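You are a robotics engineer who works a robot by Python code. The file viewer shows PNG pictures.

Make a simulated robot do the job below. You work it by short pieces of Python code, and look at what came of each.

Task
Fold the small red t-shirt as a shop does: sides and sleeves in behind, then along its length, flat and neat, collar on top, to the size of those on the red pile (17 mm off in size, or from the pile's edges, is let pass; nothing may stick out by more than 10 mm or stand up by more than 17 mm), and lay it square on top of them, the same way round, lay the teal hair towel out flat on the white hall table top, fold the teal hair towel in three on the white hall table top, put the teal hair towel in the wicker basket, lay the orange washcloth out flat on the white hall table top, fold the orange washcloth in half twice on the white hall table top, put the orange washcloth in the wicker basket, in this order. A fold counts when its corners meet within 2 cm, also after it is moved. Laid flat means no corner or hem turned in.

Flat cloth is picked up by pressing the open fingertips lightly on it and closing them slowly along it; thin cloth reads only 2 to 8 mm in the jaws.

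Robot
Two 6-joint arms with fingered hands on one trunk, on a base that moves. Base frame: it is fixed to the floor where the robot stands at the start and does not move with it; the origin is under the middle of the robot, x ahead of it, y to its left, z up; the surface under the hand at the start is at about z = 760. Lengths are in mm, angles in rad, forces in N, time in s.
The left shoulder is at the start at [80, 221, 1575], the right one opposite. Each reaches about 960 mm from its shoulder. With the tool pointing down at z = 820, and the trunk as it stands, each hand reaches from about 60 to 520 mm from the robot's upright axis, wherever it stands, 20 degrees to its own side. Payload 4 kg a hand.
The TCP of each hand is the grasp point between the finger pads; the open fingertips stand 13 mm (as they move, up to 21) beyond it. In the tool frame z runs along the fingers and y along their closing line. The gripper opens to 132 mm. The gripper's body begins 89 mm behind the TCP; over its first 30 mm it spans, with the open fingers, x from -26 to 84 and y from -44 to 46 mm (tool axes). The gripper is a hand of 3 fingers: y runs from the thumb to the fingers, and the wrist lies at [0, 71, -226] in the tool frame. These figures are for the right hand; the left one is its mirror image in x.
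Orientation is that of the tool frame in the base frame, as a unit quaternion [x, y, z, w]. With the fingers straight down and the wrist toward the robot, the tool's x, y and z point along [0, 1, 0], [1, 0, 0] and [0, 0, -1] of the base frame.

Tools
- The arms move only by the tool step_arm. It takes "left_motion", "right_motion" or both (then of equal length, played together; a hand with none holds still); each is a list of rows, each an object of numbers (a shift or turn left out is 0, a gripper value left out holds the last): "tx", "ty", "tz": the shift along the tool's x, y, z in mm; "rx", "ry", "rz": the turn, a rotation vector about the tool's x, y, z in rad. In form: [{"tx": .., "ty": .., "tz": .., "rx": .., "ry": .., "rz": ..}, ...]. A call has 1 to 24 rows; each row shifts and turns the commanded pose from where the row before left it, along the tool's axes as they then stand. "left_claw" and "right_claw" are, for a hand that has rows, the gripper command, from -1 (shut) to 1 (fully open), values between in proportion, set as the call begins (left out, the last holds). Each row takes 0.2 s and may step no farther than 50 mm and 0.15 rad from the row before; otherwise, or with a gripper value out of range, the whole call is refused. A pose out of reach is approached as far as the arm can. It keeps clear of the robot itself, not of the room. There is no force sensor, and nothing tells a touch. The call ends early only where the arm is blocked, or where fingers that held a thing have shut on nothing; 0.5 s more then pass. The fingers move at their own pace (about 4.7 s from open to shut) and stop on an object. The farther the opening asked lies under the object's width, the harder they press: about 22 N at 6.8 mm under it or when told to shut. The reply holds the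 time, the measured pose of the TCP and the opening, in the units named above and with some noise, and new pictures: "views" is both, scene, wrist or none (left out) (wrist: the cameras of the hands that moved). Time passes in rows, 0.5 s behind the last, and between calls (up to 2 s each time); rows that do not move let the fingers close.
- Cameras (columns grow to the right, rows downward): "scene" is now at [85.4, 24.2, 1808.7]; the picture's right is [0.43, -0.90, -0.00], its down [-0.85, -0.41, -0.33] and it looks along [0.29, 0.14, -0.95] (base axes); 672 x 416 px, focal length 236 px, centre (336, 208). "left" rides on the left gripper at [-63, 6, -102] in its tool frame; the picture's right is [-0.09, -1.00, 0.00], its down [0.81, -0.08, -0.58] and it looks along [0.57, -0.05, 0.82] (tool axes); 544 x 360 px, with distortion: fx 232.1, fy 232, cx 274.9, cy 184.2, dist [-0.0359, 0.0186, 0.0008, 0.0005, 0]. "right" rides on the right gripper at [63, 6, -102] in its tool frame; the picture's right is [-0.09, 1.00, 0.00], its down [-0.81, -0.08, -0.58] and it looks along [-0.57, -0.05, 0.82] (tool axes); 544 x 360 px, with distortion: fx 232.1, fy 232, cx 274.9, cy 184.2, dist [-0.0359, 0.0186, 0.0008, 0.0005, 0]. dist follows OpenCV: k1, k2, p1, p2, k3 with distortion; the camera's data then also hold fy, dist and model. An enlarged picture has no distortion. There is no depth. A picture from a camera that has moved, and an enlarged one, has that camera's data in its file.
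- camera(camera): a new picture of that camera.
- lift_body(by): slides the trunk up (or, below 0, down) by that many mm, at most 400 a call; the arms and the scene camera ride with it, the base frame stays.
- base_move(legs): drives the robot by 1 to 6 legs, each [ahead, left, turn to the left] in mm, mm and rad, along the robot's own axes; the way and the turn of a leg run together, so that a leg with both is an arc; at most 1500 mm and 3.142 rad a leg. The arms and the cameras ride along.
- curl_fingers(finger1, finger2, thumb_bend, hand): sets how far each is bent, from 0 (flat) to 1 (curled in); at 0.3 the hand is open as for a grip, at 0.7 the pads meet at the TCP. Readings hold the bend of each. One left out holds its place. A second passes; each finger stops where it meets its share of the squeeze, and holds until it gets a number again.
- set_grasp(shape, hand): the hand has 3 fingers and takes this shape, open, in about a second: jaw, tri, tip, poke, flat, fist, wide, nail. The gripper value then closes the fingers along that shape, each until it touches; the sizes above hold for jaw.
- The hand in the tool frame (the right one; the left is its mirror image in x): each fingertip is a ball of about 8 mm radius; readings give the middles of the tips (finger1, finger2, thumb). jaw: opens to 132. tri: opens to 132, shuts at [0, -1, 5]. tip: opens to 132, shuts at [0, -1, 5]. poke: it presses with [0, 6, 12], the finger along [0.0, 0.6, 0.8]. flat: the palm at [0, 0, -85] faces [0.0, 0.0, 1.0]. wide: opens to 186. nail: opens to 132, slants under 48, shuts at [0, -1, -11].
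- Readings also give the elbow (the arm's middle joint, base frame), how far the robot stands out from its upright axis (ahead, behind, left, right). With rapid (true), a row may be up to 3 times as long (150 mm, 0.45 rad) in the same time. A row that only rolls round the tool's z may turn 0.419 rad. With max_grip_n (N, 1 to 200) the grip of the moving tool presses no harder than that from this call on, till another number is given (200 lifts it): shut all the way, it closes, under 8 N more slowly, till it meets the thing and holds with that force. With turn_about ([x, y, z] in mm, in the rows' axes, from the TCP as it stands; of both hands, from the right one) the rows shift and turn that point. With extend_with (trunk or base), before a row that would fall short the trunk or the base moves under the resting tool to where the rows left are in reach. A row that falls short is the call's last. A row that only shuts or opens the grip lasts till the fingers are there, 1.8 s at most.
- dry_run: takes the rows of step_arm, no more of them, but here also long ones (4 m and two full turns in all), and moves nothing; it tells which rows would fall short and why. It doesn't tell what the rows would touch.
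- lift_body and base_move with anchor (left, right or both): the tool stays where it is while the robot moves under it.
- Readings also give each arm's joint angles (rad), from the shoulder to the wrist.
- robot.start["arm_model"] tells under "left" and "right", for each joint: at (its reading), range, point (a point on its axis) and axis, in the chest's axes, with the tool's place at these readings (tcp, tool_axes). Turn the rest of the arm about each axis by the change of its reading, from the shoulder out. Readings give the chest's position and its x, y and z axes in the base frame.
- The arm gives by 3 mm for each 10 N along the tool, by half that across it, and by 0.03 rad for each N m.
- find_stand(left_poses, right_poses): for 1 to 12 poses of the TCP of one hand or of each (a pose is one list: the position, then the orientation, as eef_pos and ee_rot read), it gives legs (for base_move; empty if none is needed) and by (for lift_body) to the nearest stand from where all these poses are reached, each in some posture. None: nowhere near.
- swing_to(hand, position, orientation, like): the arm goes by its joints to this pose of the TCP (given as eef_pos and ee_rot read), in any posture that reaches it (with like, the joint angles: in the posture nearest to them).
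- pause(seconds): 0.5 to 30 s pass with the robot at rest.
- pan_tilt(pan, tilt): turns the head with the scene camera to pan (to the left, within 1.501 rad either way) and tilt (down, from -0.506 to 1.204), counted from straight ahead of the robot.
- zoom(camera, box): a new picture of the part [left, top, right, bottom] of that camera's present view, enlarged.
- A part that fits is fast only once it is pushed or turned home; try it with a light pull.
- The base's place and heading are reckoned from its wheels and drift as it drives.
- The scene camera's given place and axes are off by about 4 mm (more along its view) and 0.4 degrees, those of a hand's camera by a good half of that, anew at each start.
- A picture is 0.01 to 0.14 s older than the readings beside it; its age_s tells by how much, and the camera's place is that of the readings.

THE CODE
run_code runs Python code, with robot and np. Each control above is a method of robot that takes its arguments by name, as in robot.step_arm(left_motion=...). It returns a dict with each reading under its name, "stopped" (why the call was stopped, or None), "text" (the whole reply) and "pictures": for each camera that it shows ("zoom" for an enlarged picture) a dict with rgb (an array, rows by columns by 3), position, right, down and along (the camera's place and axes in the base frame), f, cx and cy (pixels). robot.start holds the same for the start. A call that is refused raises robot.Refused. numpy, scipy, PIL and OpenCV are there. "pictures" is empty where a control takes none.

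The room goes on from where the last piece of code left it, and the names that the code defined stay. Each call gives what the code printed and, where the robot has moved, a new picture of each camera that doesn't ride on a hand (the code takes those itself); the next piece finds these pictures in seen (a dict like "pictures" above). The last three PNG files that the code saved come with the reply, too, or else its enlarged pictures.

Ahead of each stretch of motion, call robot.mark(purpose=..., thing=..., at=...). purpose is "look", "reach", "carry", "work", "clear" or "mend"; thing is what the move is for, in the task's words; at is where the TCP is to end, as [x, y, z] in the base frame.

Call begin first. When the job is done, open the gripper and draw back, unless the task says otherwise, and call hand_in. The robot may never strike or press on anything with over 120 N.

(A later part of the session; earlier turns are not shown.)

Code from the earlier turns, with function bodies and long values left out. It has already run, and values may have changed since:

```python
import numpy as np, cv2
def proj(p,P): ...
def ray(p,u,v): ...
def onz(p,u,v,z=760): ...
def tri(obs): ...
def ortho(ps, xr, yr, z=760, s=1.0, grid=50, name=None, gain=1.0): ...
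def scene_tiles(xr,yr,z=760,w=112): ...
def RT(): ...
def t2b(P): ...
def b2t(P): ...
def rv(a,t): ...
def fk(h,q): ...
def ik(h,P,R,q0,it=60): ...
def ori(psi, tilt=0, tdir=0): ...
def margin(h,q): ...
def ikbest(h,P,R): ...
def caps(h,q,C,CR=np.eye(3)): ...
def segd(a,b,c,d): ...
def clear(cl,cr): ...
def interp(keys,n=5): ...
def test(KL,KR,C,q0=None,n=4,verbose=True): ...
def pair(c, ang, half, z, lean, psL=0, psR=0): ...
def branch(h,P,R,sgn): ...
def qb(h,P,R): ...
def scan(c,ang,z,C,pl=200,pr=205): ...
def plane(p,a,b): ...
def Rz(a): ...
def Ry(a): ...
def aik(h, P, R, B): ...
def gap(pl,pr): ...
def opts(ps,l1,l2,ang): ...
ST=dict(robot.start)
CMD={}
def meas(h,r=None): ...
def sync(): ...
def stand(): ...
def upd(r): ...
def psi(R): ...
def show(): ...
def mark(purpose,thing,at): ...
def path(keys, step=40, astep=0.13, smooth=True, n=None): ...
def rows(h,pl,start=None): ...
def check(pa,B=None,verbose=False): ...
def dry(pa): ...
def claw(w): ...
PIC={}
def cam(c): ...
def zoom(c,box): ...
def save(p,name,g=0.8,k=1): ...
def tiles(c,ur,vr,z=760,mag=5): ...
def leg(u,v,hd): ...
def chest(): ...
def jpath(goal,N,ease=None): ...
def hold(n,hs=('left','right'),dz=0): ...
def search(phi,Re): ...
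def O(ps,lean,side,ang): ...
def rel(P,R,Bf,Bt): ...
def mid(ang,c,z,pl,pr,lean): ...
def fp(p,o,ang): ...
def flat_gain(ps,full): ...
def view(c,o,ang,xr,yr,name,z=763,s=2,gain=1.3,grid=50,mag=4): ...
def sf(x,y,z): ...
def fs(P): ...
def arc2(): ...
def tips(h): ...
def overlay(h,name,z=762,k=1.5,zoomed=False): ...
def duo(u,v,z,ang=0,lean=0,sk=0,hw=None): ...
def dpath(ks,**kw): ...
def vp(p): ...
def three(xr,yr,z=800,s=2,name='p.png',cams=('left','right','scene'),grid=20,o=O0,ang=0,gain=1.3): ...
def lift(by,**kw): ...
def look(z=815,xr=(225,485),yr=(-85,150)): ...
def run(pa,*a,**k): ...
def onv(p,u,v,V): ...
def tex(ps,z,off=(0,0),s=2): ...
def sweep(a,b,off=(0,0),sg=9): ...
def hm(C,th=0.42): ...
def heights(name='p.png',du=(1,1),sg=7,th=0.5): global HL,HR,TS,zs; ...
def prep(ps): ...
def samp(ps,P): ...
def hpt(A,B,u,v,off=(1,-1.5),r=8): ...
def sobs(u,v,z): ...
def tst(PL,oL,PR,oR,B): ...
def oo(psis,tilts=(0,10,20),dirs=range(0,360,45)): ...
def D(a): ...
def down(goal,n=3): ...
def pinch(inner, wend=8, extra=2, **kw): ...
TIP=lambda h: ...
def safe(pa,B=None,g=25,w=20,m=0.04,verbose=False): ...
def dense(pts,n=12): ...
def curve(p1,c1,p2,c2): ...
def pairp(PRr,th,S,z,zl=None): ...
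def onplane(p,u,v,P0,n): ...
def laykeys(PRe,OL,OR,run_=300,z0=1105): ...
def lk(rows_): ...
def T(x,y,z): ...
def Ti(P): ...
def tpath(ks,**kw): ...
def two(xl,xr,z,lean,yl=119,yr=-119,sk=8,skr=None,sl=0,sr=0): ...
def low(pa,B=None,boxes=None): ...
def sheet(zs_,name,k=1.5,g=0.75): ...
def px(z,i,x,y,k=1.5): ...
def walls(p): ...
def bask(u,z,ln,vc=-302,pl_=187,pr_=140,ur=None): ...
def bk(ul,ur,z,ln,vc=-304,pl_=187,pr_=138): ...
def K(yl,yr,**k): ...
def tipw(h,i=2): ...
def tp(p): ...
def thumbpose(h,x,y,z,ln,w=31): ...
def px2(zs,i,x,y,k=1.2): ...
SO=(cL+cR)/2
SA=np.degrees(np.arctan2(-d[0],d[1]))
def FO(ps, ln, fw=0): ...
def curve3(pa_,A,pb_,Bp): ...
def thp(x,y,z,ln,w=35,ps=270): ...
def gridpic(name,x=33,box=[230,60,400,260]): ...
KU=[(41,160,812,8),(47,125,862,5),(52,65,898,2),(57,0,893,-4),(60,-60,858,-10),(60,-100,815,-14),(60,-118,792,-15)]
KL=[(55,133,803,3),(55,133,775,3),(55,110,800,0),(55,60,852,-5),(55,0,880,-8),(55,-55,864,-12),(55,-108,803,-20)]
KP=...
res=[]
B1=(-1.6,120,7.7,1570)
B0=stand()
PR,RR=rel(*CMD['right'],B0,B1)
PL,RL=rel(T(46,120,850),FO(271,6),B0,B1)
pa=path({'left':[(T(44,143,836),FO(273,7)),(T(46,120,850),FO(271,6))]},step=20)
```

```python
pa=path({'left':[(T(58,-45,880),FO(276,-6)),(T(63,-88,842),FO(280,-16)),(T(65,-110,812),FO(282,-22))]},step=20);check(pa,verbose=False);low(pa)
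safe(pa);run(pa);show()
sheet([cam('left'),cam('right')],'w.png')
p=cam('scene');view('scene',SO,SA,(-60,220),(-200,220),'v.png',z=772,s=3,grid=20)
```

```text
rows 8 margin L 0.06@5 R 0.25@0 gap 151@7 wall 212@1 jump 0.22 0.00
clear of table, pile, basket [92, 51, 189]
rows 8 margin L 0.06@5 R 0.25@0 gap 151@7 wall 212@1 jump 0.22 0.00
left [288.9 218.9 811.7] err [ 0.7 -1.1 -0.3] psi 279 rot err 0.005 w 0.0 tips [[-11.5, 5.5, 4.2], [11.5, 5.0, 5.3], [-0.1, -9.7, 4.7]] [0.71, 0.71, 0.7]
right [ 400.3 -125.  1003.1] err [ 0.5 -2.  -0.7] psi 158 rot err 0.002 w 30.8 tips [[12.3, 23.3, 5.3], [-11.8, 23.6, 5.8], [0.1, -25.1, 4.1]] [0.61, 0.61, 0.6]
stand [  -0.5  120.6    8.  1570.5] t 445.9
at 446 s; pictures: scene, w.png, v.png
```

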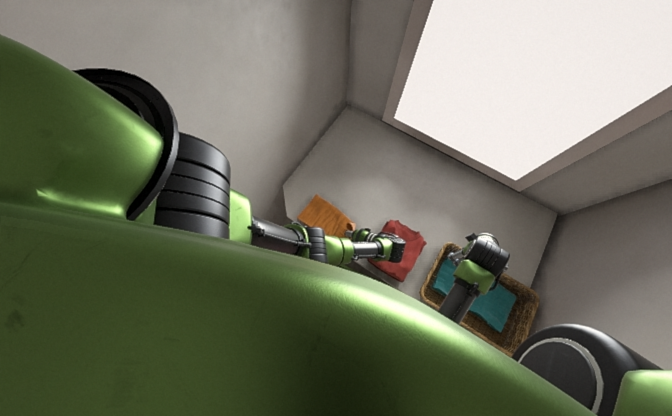

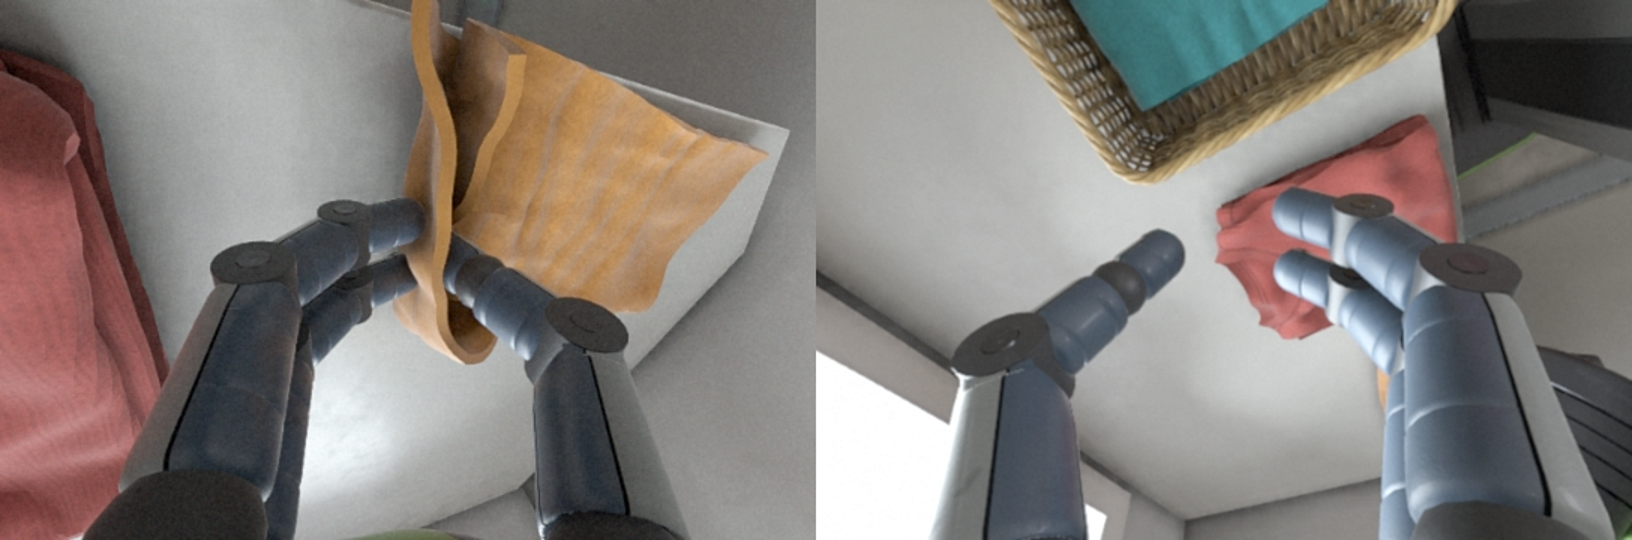

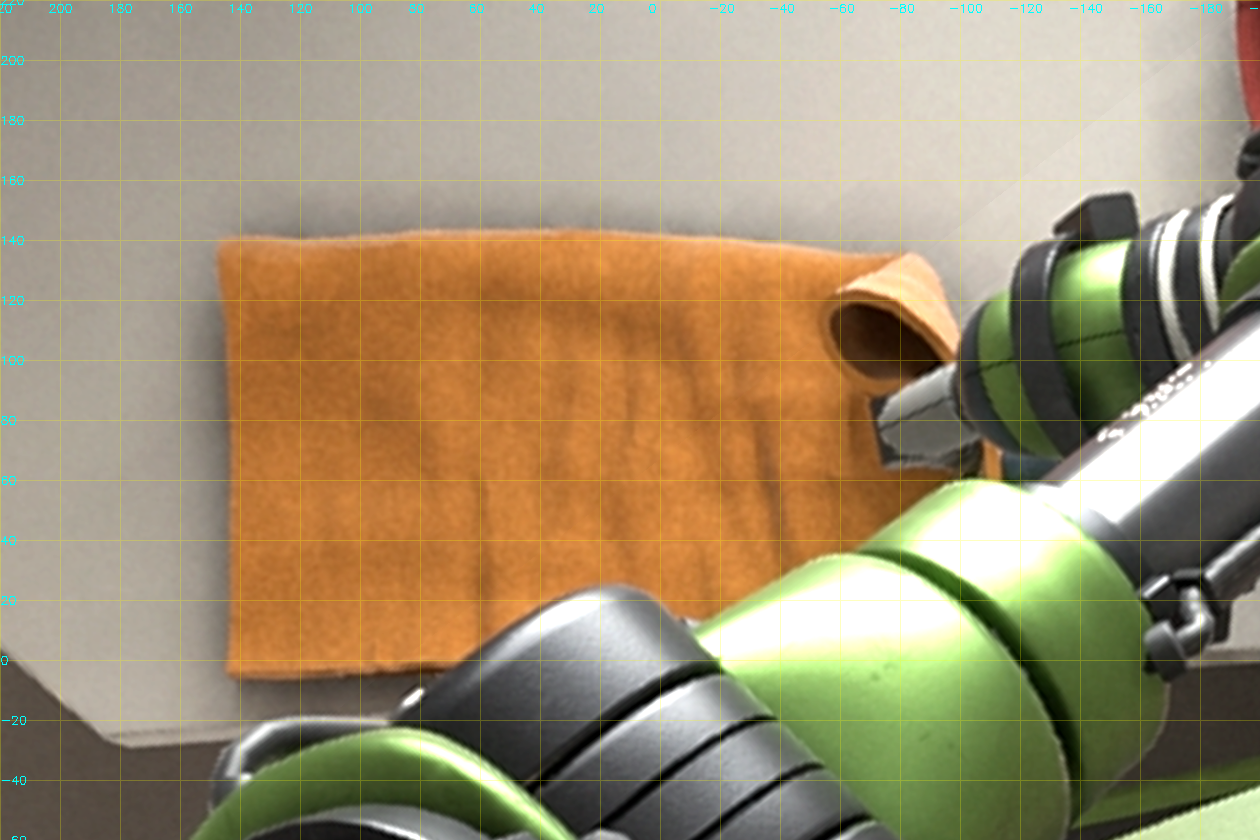

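```python
pa0=path({'left':[(T(67,-117,795),FO(272,-22))]},n=3)
P,R=pa0['left'][-1];t0=P+R@np.array([0,-9.5,4.5]);print(Ti(t0));N=7;pl2=[]
for i in range(1,N+1):
    f=i/N;w=min(32,5.6*i-2);R=FO(272-3*f,-22+17*min(1,f*1.15))
    tt=t0+(T(0,-4*f,0)-T(0,0,0))+[0,0,1.5*f];P=tt-R@np.array([0,-(w+17)/2,4.3]);pl2.append((P,R));print(Ti(P),Ti(P+R@[0,(w+16)/2,5]))
safe({'left':pa0['left']+pl2});low({'left':pa0['left']+pl2})
run(pa0);run({'left':pl2},L=32);show()
sheet([cam('left'),zoom('left',[190,0,420,300])],'w.png')
p=cam('scene');view('scene',SO,SA,(-60,220),(-200,220),'v.png',z=772,s=3,grid=20)
```

```text
[  66.7 -106.5  794.4]
[  67.  -118.2  795.3] [  67.2 -125.8  787.3]
[  66.9 -121.4  795.2] [  67.2 -132.1  786.9]
[  66.9 -124.7  795.5] [  67.1 -138.5  787. ]
[  66.8 -128.   796. ] [  66.9 -144.9  787.6]
[  66.6 -131.3  796.7] [  66.6 -151.4  788.8]
[  66.4 -134.5  797.7] [  66.2 -157.8  790.6]
[  66.2 -135.3  798. ] [  65.8 -158.8  791. ]
rows 10 margin L 0.11@2 R 0.25@0 gap 152@0 wall 255@0 jump 0.10 0.00
clear of table, pile, basket [75, 34, 172]
left [287.8 194.1 798. ] err [ 0.2 -0.7 -0. ] psi 265 rot err 0.005 w 33.0 tips [[-11.8, 24.2, 5.2], [12.4, 23.5, 4.9], [-0.1, -24.7, 4.2]] [0.6, 0.61, 0.6]
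right [ 400.1 -124.8 1003.3] err [ 0.3 -1.8 -0.5] psi 158 rot err 0.002 w 30.8 tips [[12.3, 23.3, 5.3], [-11.8, 23.6, 5.8], [0.1, -25.1, 4.1]] [0.61, 0.61, 0.6]
stand [  -0.5  120.6    8.  1570.5] t 449.0
at 449 s; pictures: scene, w.png, v.png
```

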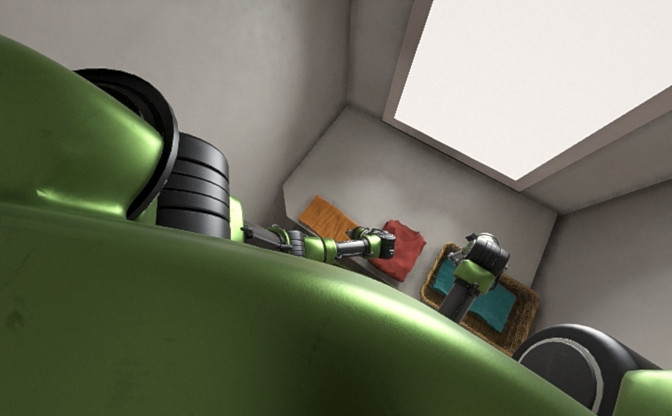

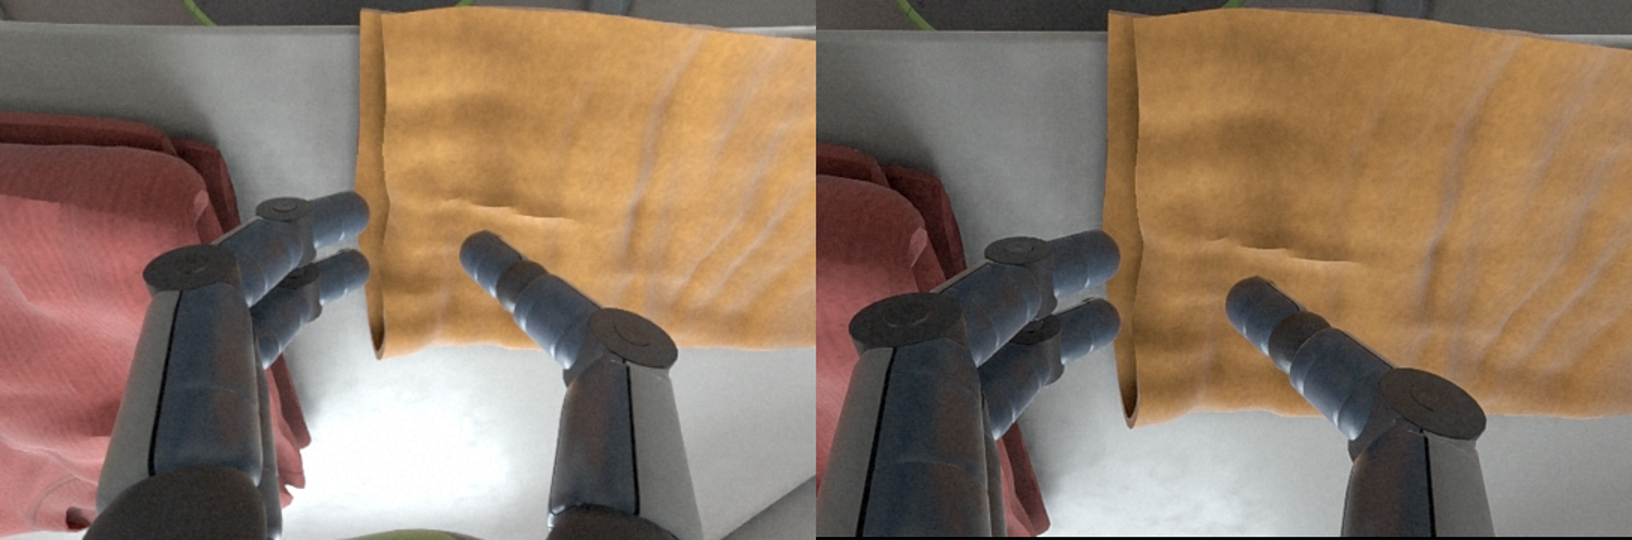

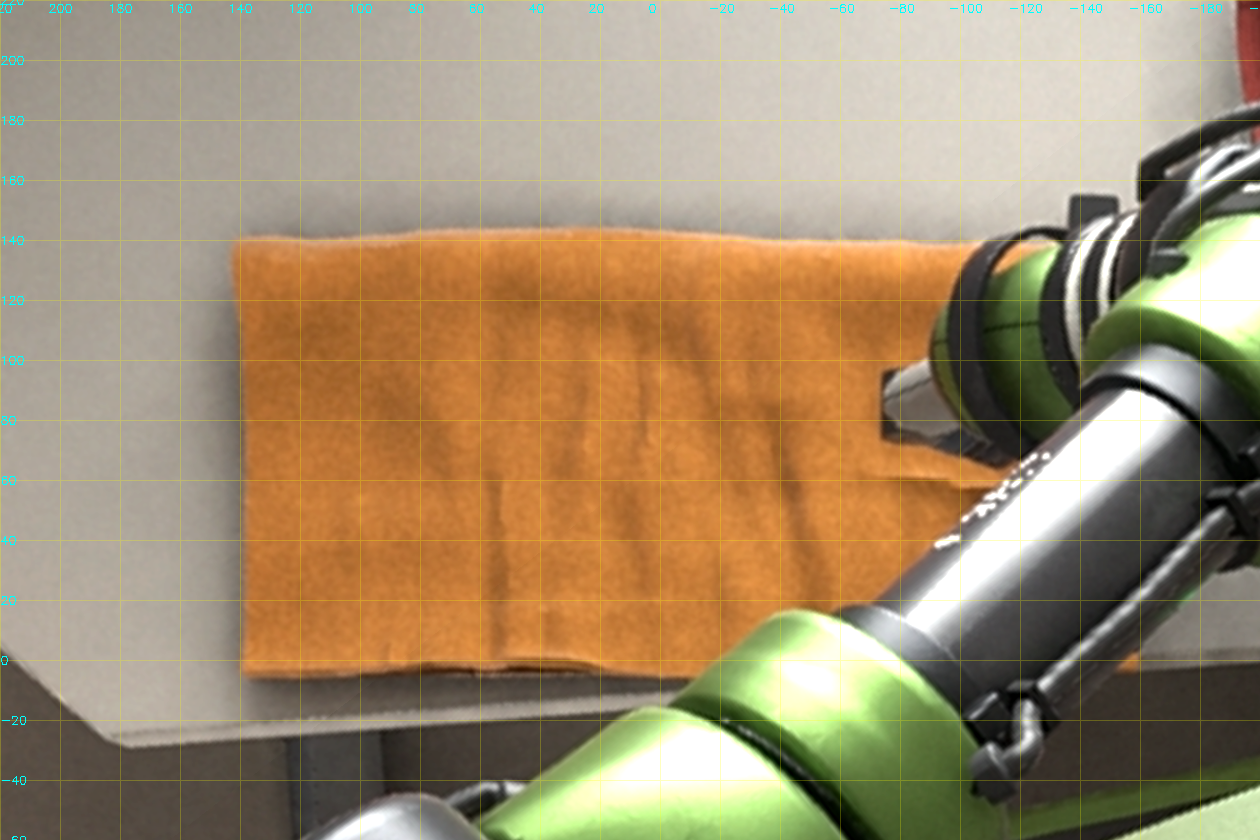

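```python
three((-40,180),(-260,-80),z=765,s=4,cams=('left',),o=SO,ang=SA,name='p.png',gain=1.2,grid=10)
zs=zoom('scene',[290,185,350,235]);save(zs,'b.png',0.7,2)
zr=cam('right');save(zr,'a.png',0.8,2)
print(Ti(np.array(PIC['left']['position'])))
```

```text
[   3.3 -150.5  898.7]
at 449 s; pictures: p.png, b.png, a.png
```

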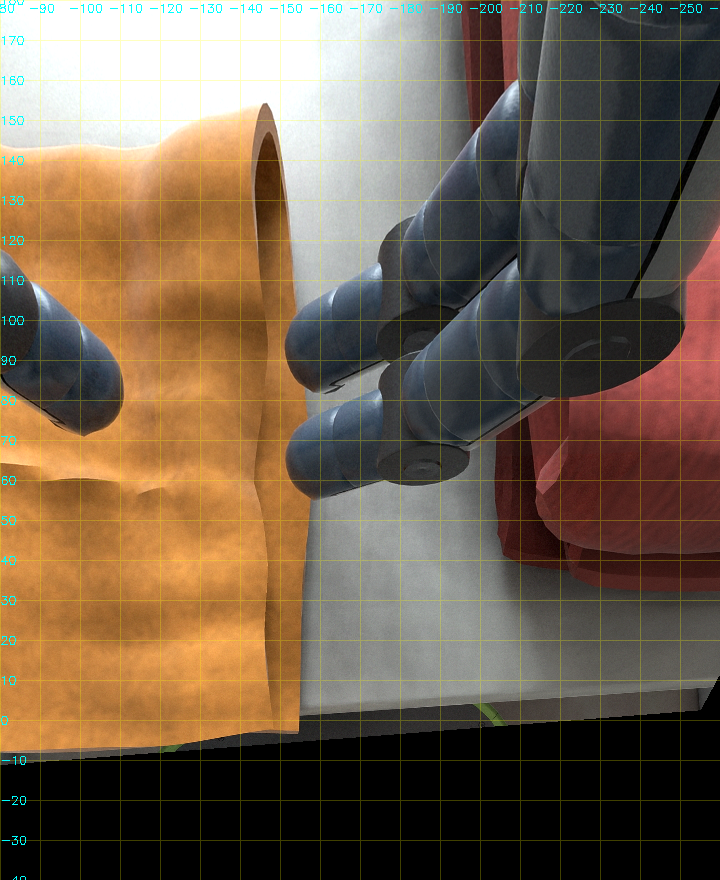

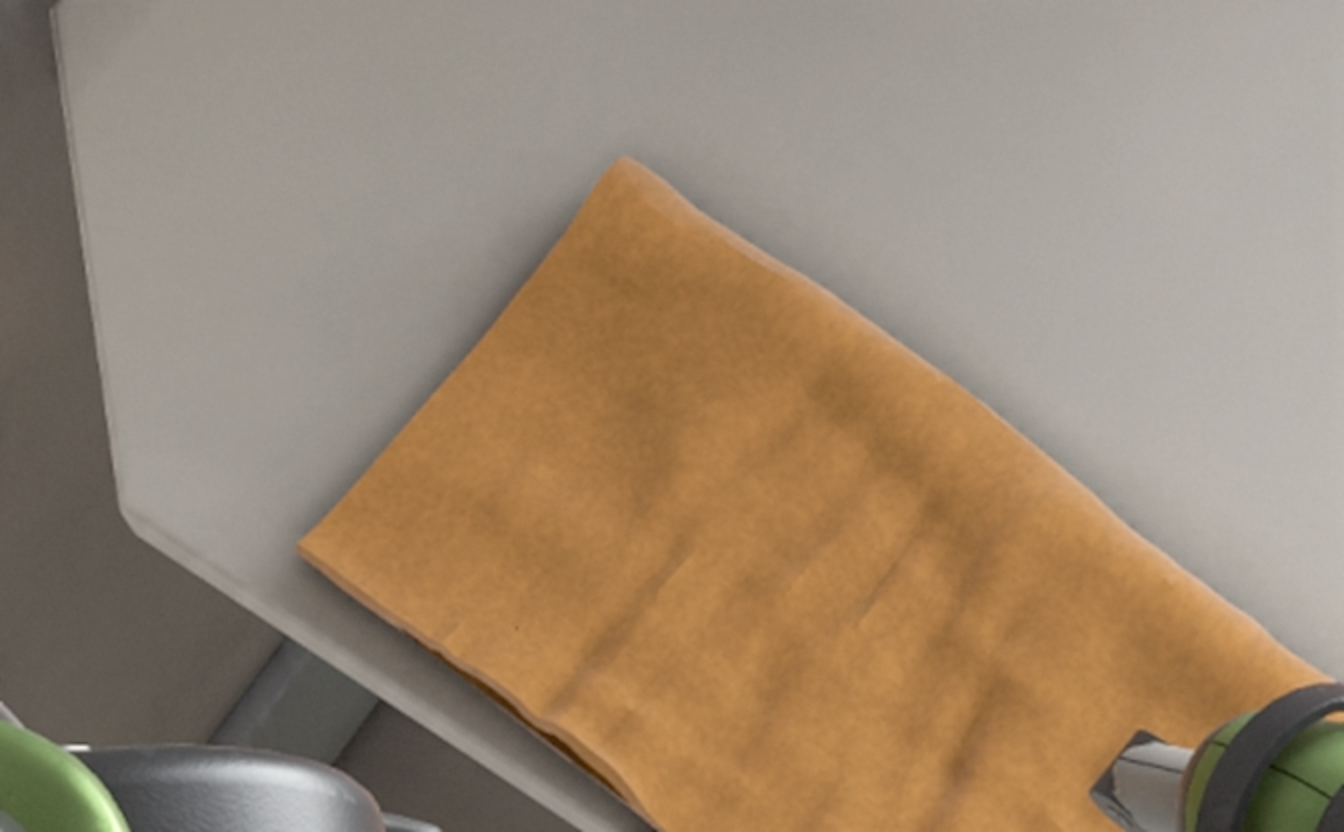

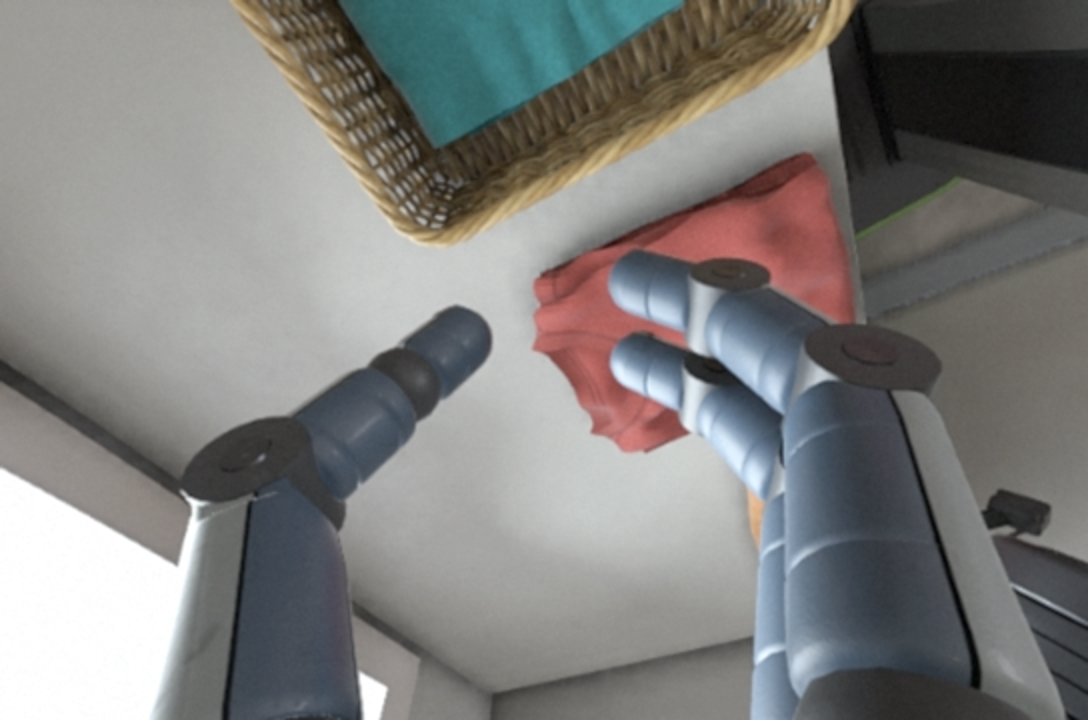

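```python
mark('reach','orange washcloth',T(47,-140,775))
pa=path({'left':[(T(53,-139.5,797),FO(268,-3.5)),(T(47,-140,788),FO(268,-3)),(T(47,-140,774.3),FO(268,-3))]},n=5);safe(pa)
run(pa,L=37);show()
a=cam('left')
sheet([a,zoom('left',[60,60,340,260])],'w.png')
```

```text
rows 5 margin L 0.32@0 R 0.25@0 gap 184@0 wall 255@0 jump 0.05 0.00
left [268.7 190.4 776.4] err [ 0.6 -1.1  2.1] psi 264 rot err 0.008 w 38.1 tips [[-12.0, 25.6, 5.0], [12.8, 27.5, 4.7], [0.0, -26.7, 4.1]] [0.59, 0.59, 0.59]
right [ 399.8 -124.8 1003.4] err [ 0.  -1.8 -0.4] psi 158 rot err 0.002 w 30.8 tips [[12.3, 23.3, 5.3], [-11.8, 23.6, 5.8], [0.1, -25.1, 4.1]] [0.61, 0.61, 0.6]
stand [  -0.5  120.6    8.  1570.6] t 450.4
at 450 s; pictures: scene, w.png
```

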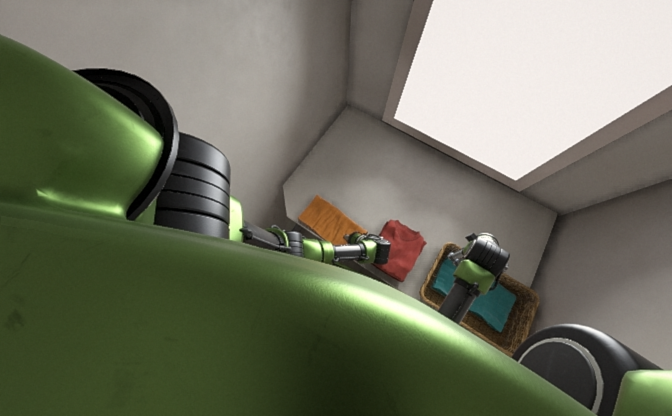

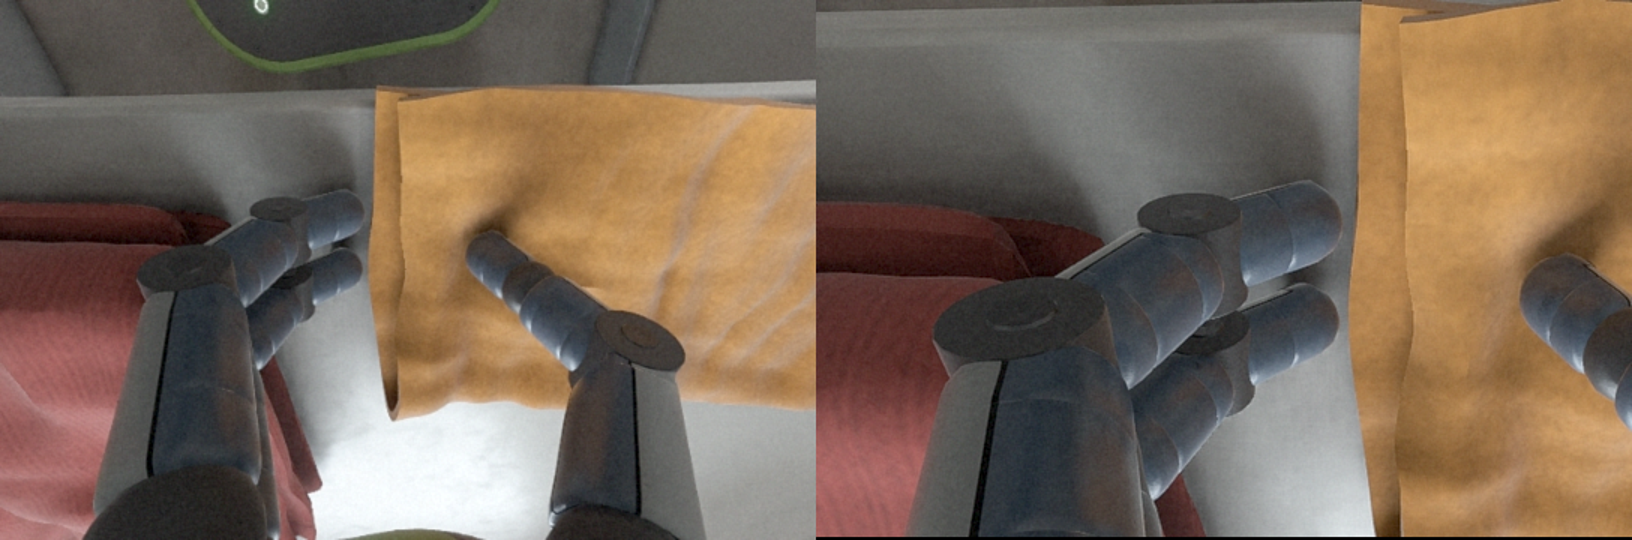

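```python
pinch({'left':-1},wend=7);show();a=zoom('left',[190,40,390,240]);print(Ti(CMD['left'][0]))
mark('work','orange washcloth',T(45,110,803))
pa=path({'left':[(T(47,-121,790),FO(268,-1)),(T(47,-110,812),FO(268,3))]},step=12);safe(pa);run(pa);show()
sheet([a,zoom('left',[190,40,390,240])],'w.png')
```

```text
left [270.1 203.  777.1] err [ 0.4 -3.   2.8] psi 264 rot err 0.006 w 2.2 tips [[-12.0, 4.1, 6.4], [11.6, 7.1, 6.8], [0.5, -15.7, 4.6]] [0.71, 0.7, 0.66]
right [ 399.6 -125.1 1003.4] err [-0.2 -2.1 -0.4] psi 158 rot err 0.002 w 30.8 tips [[12.3, 23.3, 5.3], [-11.8, 23.6, 5.8], [0.1, -25.1, 4.1]] [0.61, 0.61, 0.6]
stand [  -0.6  120.5    8.  1570.5] t 452.7
[  47.5 -125.4  774.3]
rows 4 margin L 0.39@1 R 0.25@0 gap 213@0 wall 228@3 jump 0.08 0.00
left [270.3 220.5 812.2] err [ 0.  -0.9  0.2] psi 264 rot err 0.004 w 3.1 tips [[-11.7, 3.0, 4.9], [11.9, 5.4, 5.9], [0.5, -10.1, 2.3]] [0.72, 0.71, 0.66]
right [ 399.9 -124.4 1003.5] err [ 0.1 -1.4 -0.3] psi 158 rot err 0.002 w 30.8 tips [[12.3, 23.3, 5.3], [-11.8, 23.6, 5.8], [0.1, -25.1, 4.1]] [0.61, 0.61, 0.6]
stand [  -0.5  120.6    8.  1570.4] t 454.4
at 454 s; pictures: scene, w.png
```

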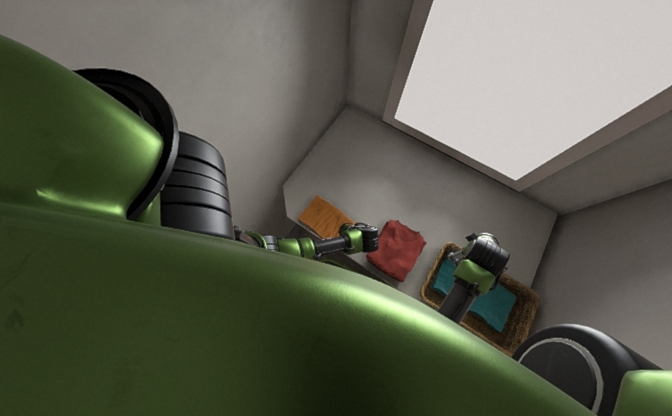

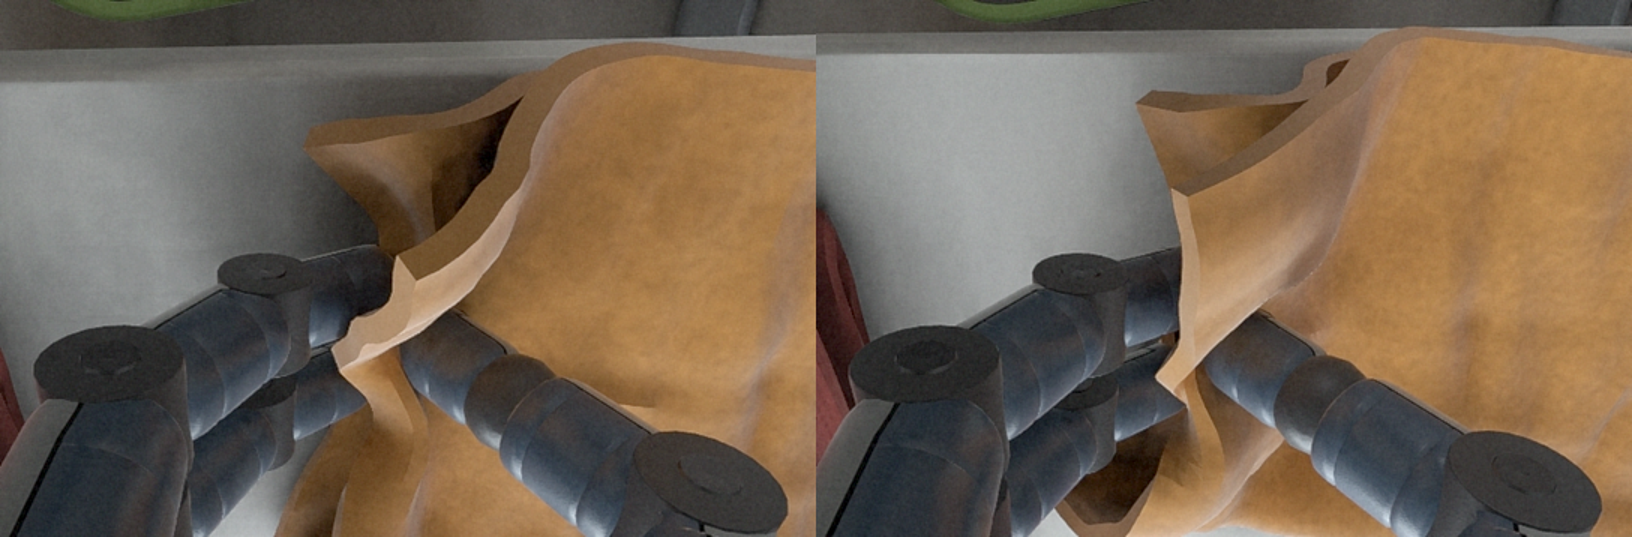

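```python
pa=path({'left':[(T(47,-70,855),FO(268,12)),(T(47,-9,880),FO(268,22)),(T(47,45,866),FO(268,32)),(T(46,80,834),FO(269,39)),(T(45,97,815),FO(270,42))]},step=20);safe(pa);low(pa);run(pa);show()
sheet([cam('left'),zoom('left',[130,20,410,300])],'w.png')
p=cam('scene');view('scene',SO,SA,(-60,220),(-60,260),'v.png',z=778,s=3,grid=20)
```

```text
rows 13 margin L 0.41@0 R 0.25@0 gap 231@0 wall 84@12 jump 0.15 0.00
clear of table, pile, basket [79, 106, 321]
left [283.8 427.4 815.9] err [ 0.4 -0.6  0.9] psi 266 rot err 0.004 w 2.5 tips [[-12.4, 4.3, 6.2], [11.9, 5.4, 5.9], [0.1, -9.4, 1.4]] [0.72, 0.71, 0.67]
right [ 400.2 -123.8 1003.4] err [ 0.4 -0.9 -0.4] psi 158 rot err 0.002 w 30.8 tips [[12.3, 23.3, 5.3], [-11.8, 23.6, 5.8], [0.1, -25.1, 4.1]] [0.61, 0.61, 0.6]
stand [  -0.5  120.6    8.  1570.5] t 457.5
at 458 s; pictures: scene, w.png, v.png
```

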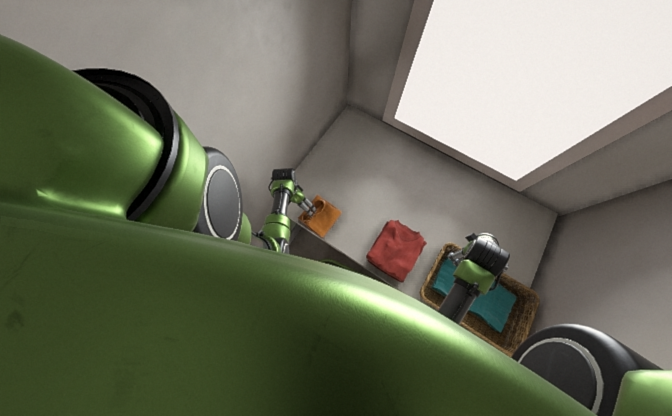

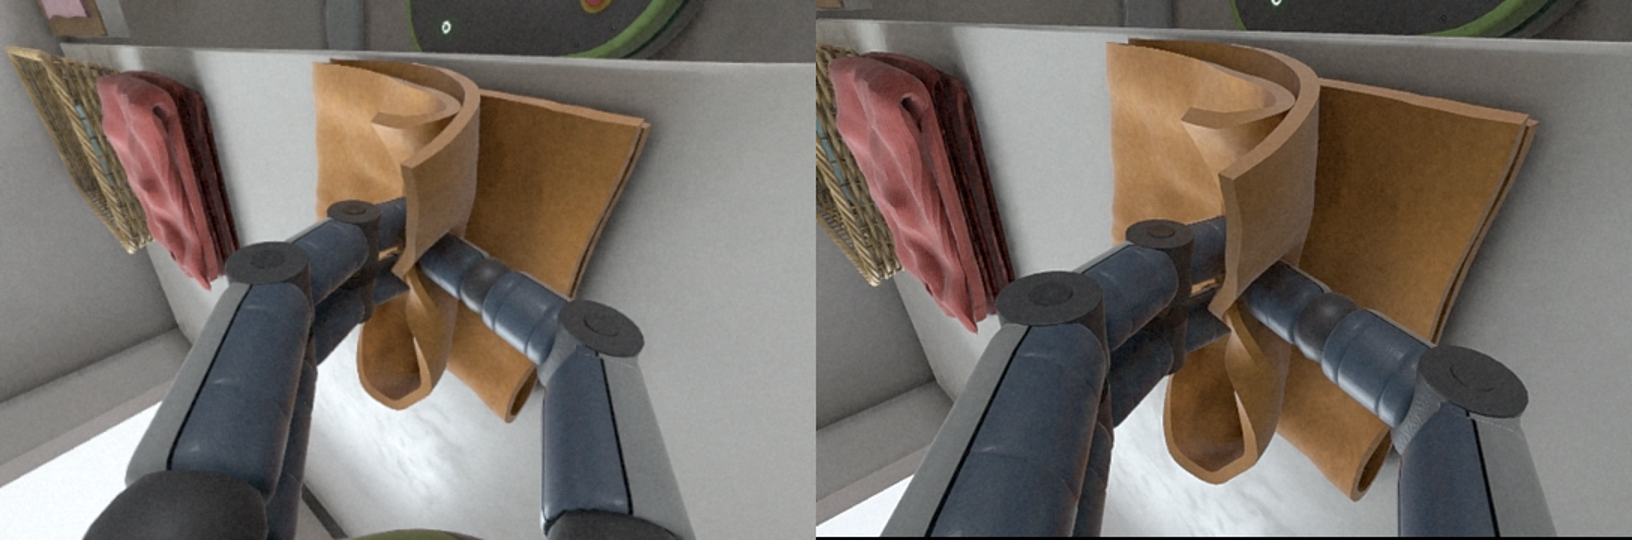

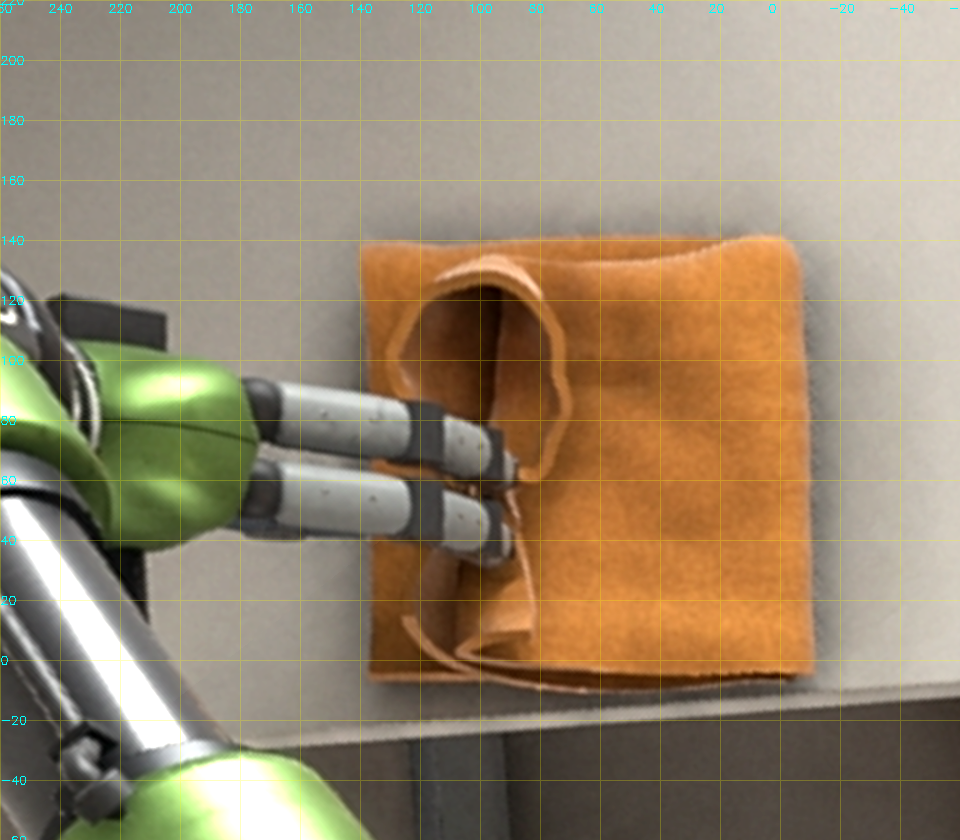

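```python
zl=zoom('left',[200,25,440,150]);save(zl,'a.png',0.75,2.5)
c=proj(cam('scene'),T(20,70,785));zs=zoom('scene',[c[0]-25,c[1]-20,c[0]+25,c[1]+20]);save(zs,'b.png',0.75,2)
```

```text
at 458 s; pictures: a.png, b.png
```

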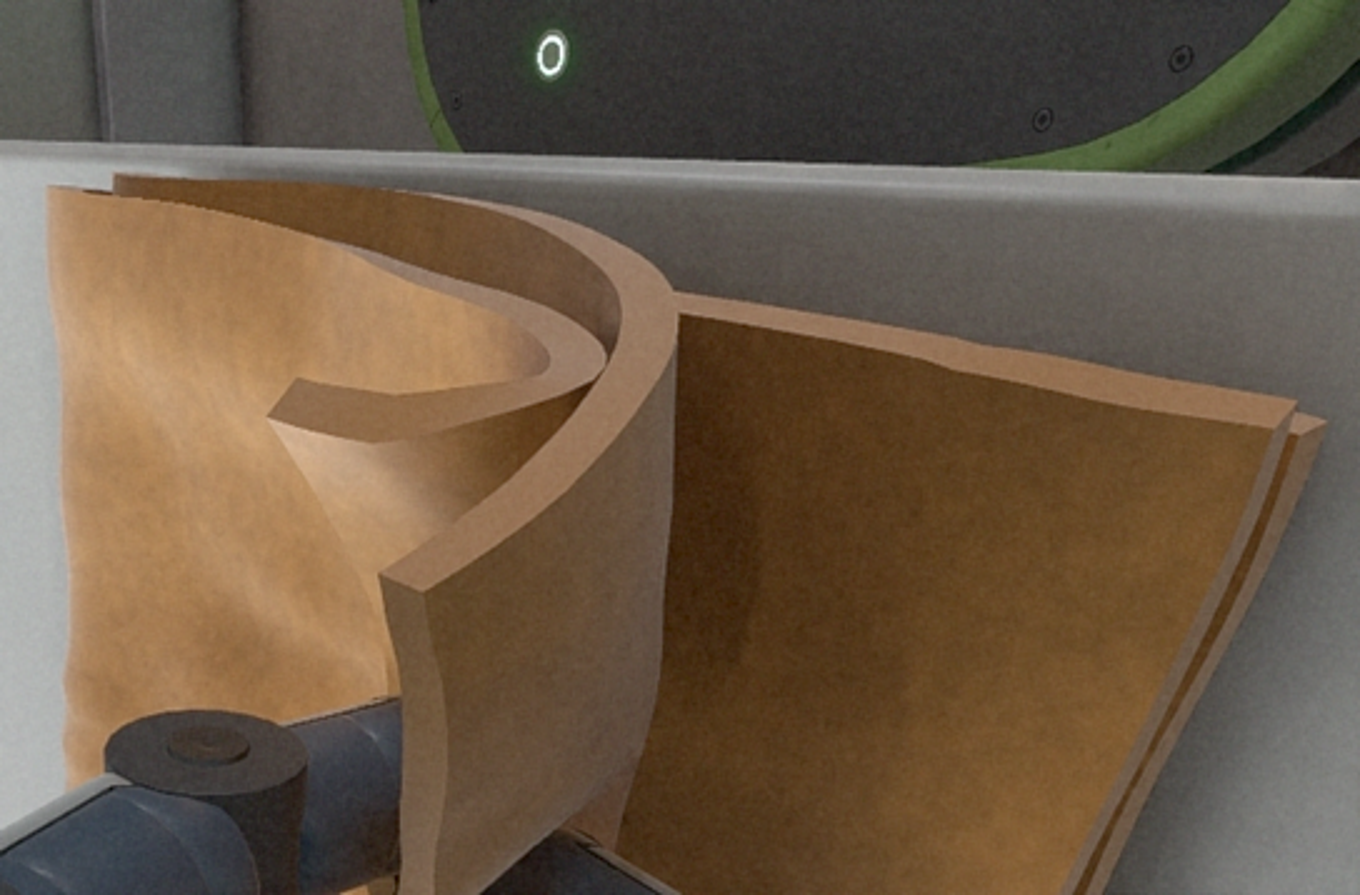

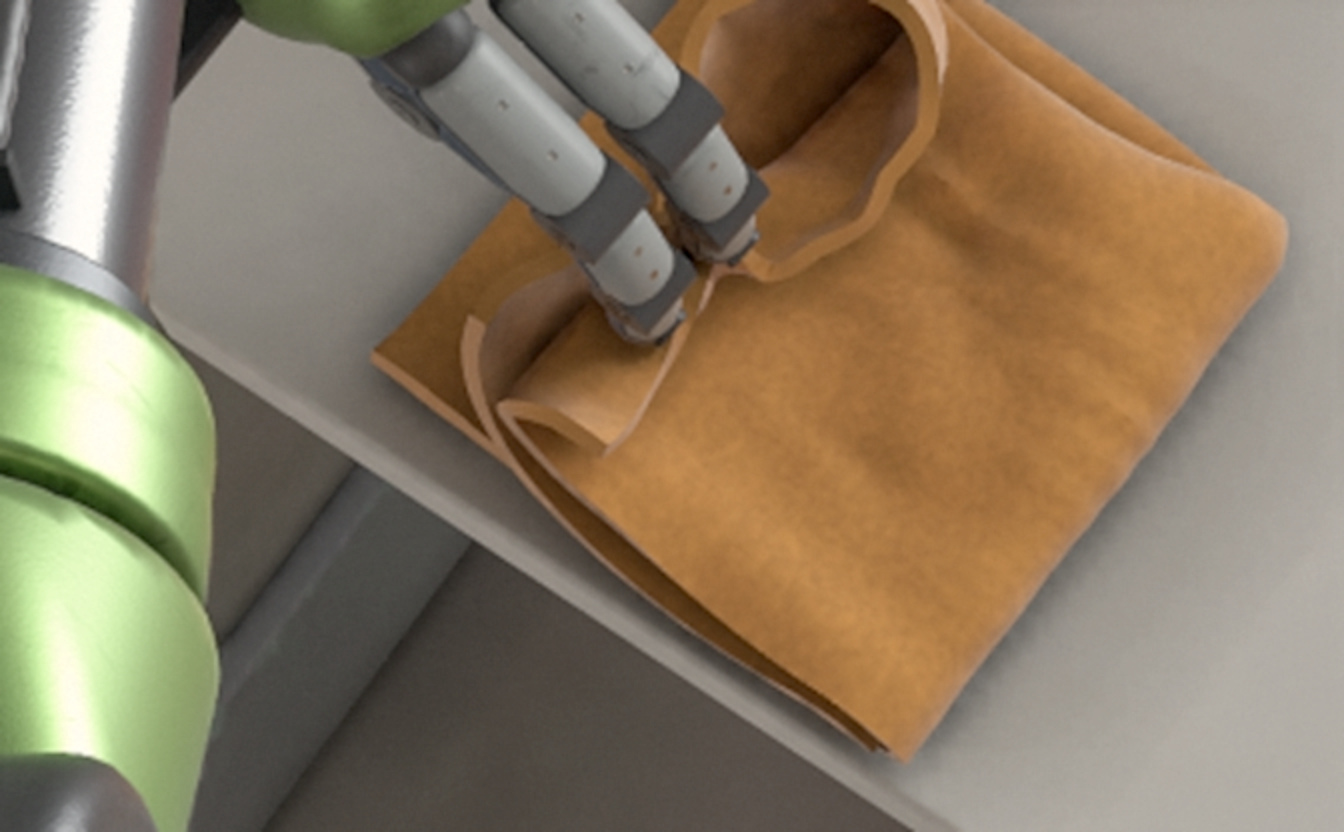

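```python
def c3(A,Bp):
    Bp=np.array(Bp,float)/2;s=np.r_[0,np.cumsum(np.linalg.norm(np.diff(Bp,axis=0),axis=1))];t=np.linspace(0,s[-1],500);Bd=np.stack([np.interp(t,s,Bp[:,i]) for i in(0,1)],1);out=[]
    for a_ in np.array(A)/2.5:
        r_=[tri([(zl,a_[0],a_[1]),(zs,b_[0],b_[1])]) for b_ in Bd];e=np.array([e[0]+(0 if 760<X[2]<835 else 99) for X,e in r_]);i=e.argmin();out.append(Ti(r_[i][0]));print(out[-1],round(e[i],1))
    return np.array(out)
for nm,a_,b_ in [('NRtip',(283,398),(606,453)),('NRbend',(575,358),(503,404)),('FRtip',(403,581),(476,319)),('FRbend',(648,310),(492,425)),('FL',(1284,415),(375,356)),('outer',(48,188),(906,762)),('inner',(113,176),(872,748))]:
    X,e=tri([(zl,a_[0]/2.5,a_[1]/2.5),(zs,b_[0]/2,b_[1]/2)]);print(nm,Ti(X),np.round(e,1))
print('NL',Ti(onz(zl,1314/2.5,428/2.5,763)))
print('FR hem');c3([(403,581),(520,500),(610,410),(648,310),(600,245),(500,205)],[(476,319),(469,360),(480,405),(510,455),(560,520),(640,595),(750,670),(872,748)])
```

```text
NRtip [  3.8  72.7 813. ] [0.4 0.4]
NRbend [ -1.9  98.1 807.3] [1. 1.]
FRtip [  6.3 106.7 834.4] [0.6 0.6]
FRbend [ -5.4  99.1 800. ] [0.6 0.6]
FL [ -4.  138.6 768.9] [0.3 0.3]
outer [ -3.8 -11.7 777.2] [0.5 0.5]
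inner [ -5.7  -3.3 772.9] [0.1 0.1]
NL [ -2.5 140.  763. ]
FR hem
[  6.3 106.7 834.4] 0.6
[  3.2 107.2 824.1] 0.0
[ -1.  105.4 812.5] 0.0
[ -5.6  96.7 796.1] 0.0
[ -8.5  84.1 786. ] 0.0
[-10.7  76.8 791.6] 0.0
at 458 s; pictures: none, as the robot has not moved
```

```python
pl=path({'left':[(T(48,102.5,804),FO(270,44))]},n=2)['left']
P,R=pl[-1];f0=P+R@np.array([0,5,5.8]);N=7;pl2=[]
for i in range(1,N+1):
    f=i/N;w=min(36,5.6*i);ln=44-24*min(1,f*1.15);R=FO(270,ln)
    ft=f0+T(0,4*f,0)-T(0,0,0)+[0,0,12*min(1,f*1.15)]
    P=ft-R@np.array([0,(w+16)/2-3*(1-f),5.2]);pl2.append((P,R))
    th=P+R@np.array([0,-(w+16)/2-3*(1-f),3.5]);print(Ti(P),'finger',Ti(ft),'thumb',Ti(th))
safe({'left':pl+pl2});low({'left':pl+pl2})
run({'left':pl})
mark('clear','orange washcloth',pl2[-1][0])
run({'left':pl2},L=36);show()
sheet([cam('left'),zoom('left',[130,20,410,300])],'w.png')
p=cam('scene');view('scene',SO,SA,(-60,220),(-60,260),'v.png',z=778,s=3,grid=20)
```

```text
[ 48.  105.1 804. ] finger [ 48.   95.4 805.3] thumb [ 48.  113.1 792.7]
[ 48.  108.3 804.7] finger [ 48.   96.  807.2] thumb [ 48.  119.  792.6]
[ 48.  111.8 805.8] finger [ 48.   96.6 809.2] thumb [ 48.  125.3 793.2]
[ 48.  115.4 807.3] finger [ 48.   97.2 811.2] thumb [ 48.  131.8 794.5]
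[ 48.  119.1 809.2] finger [ 48.   97.7 813.2] thumb [ 48.  138.5 796.6]
[ 48.  123.  811.5] finger [ 48.   98.3 815.1] thumb [ 48.  145.4 799.5]
[ 48.  125.1 811.3] finger [ 48.   98.9 815.3] thumb [ 48.  148.3 799.1]
rows 9 margin L 0.52@1 R 0.25@0 gap 279@7 wall 71@1 jump 0.08 0.00
clear of table, pile, basket [66, 323, 542]
left [288.7 454.9 811.7] err [ 0.4 -0.9  0.4] psi 266 rot err 0.006 w 35.0 tips [[-12.1, 25.5, 4.7], [11.5, 25.5, 5.1], [0.3, -27.2, 5.0]] [0.59, 0.59, 0.59]
right [ 400.  -124.1 1003.5] err [ 0.2 -1.1 -0.3] psi 158 rot err 0.002 w 30.8 tips [[12.3, 23.3, 5.3], [-11.8, 23.6, 5.8], [0.1, -25.1, 4.1]] [0.61, 0.61, 0.6]
stand [  -0.5  120.6    8.  1570.4] t 460.3
at 460 s; pictures: scene, w.png, v.png
```

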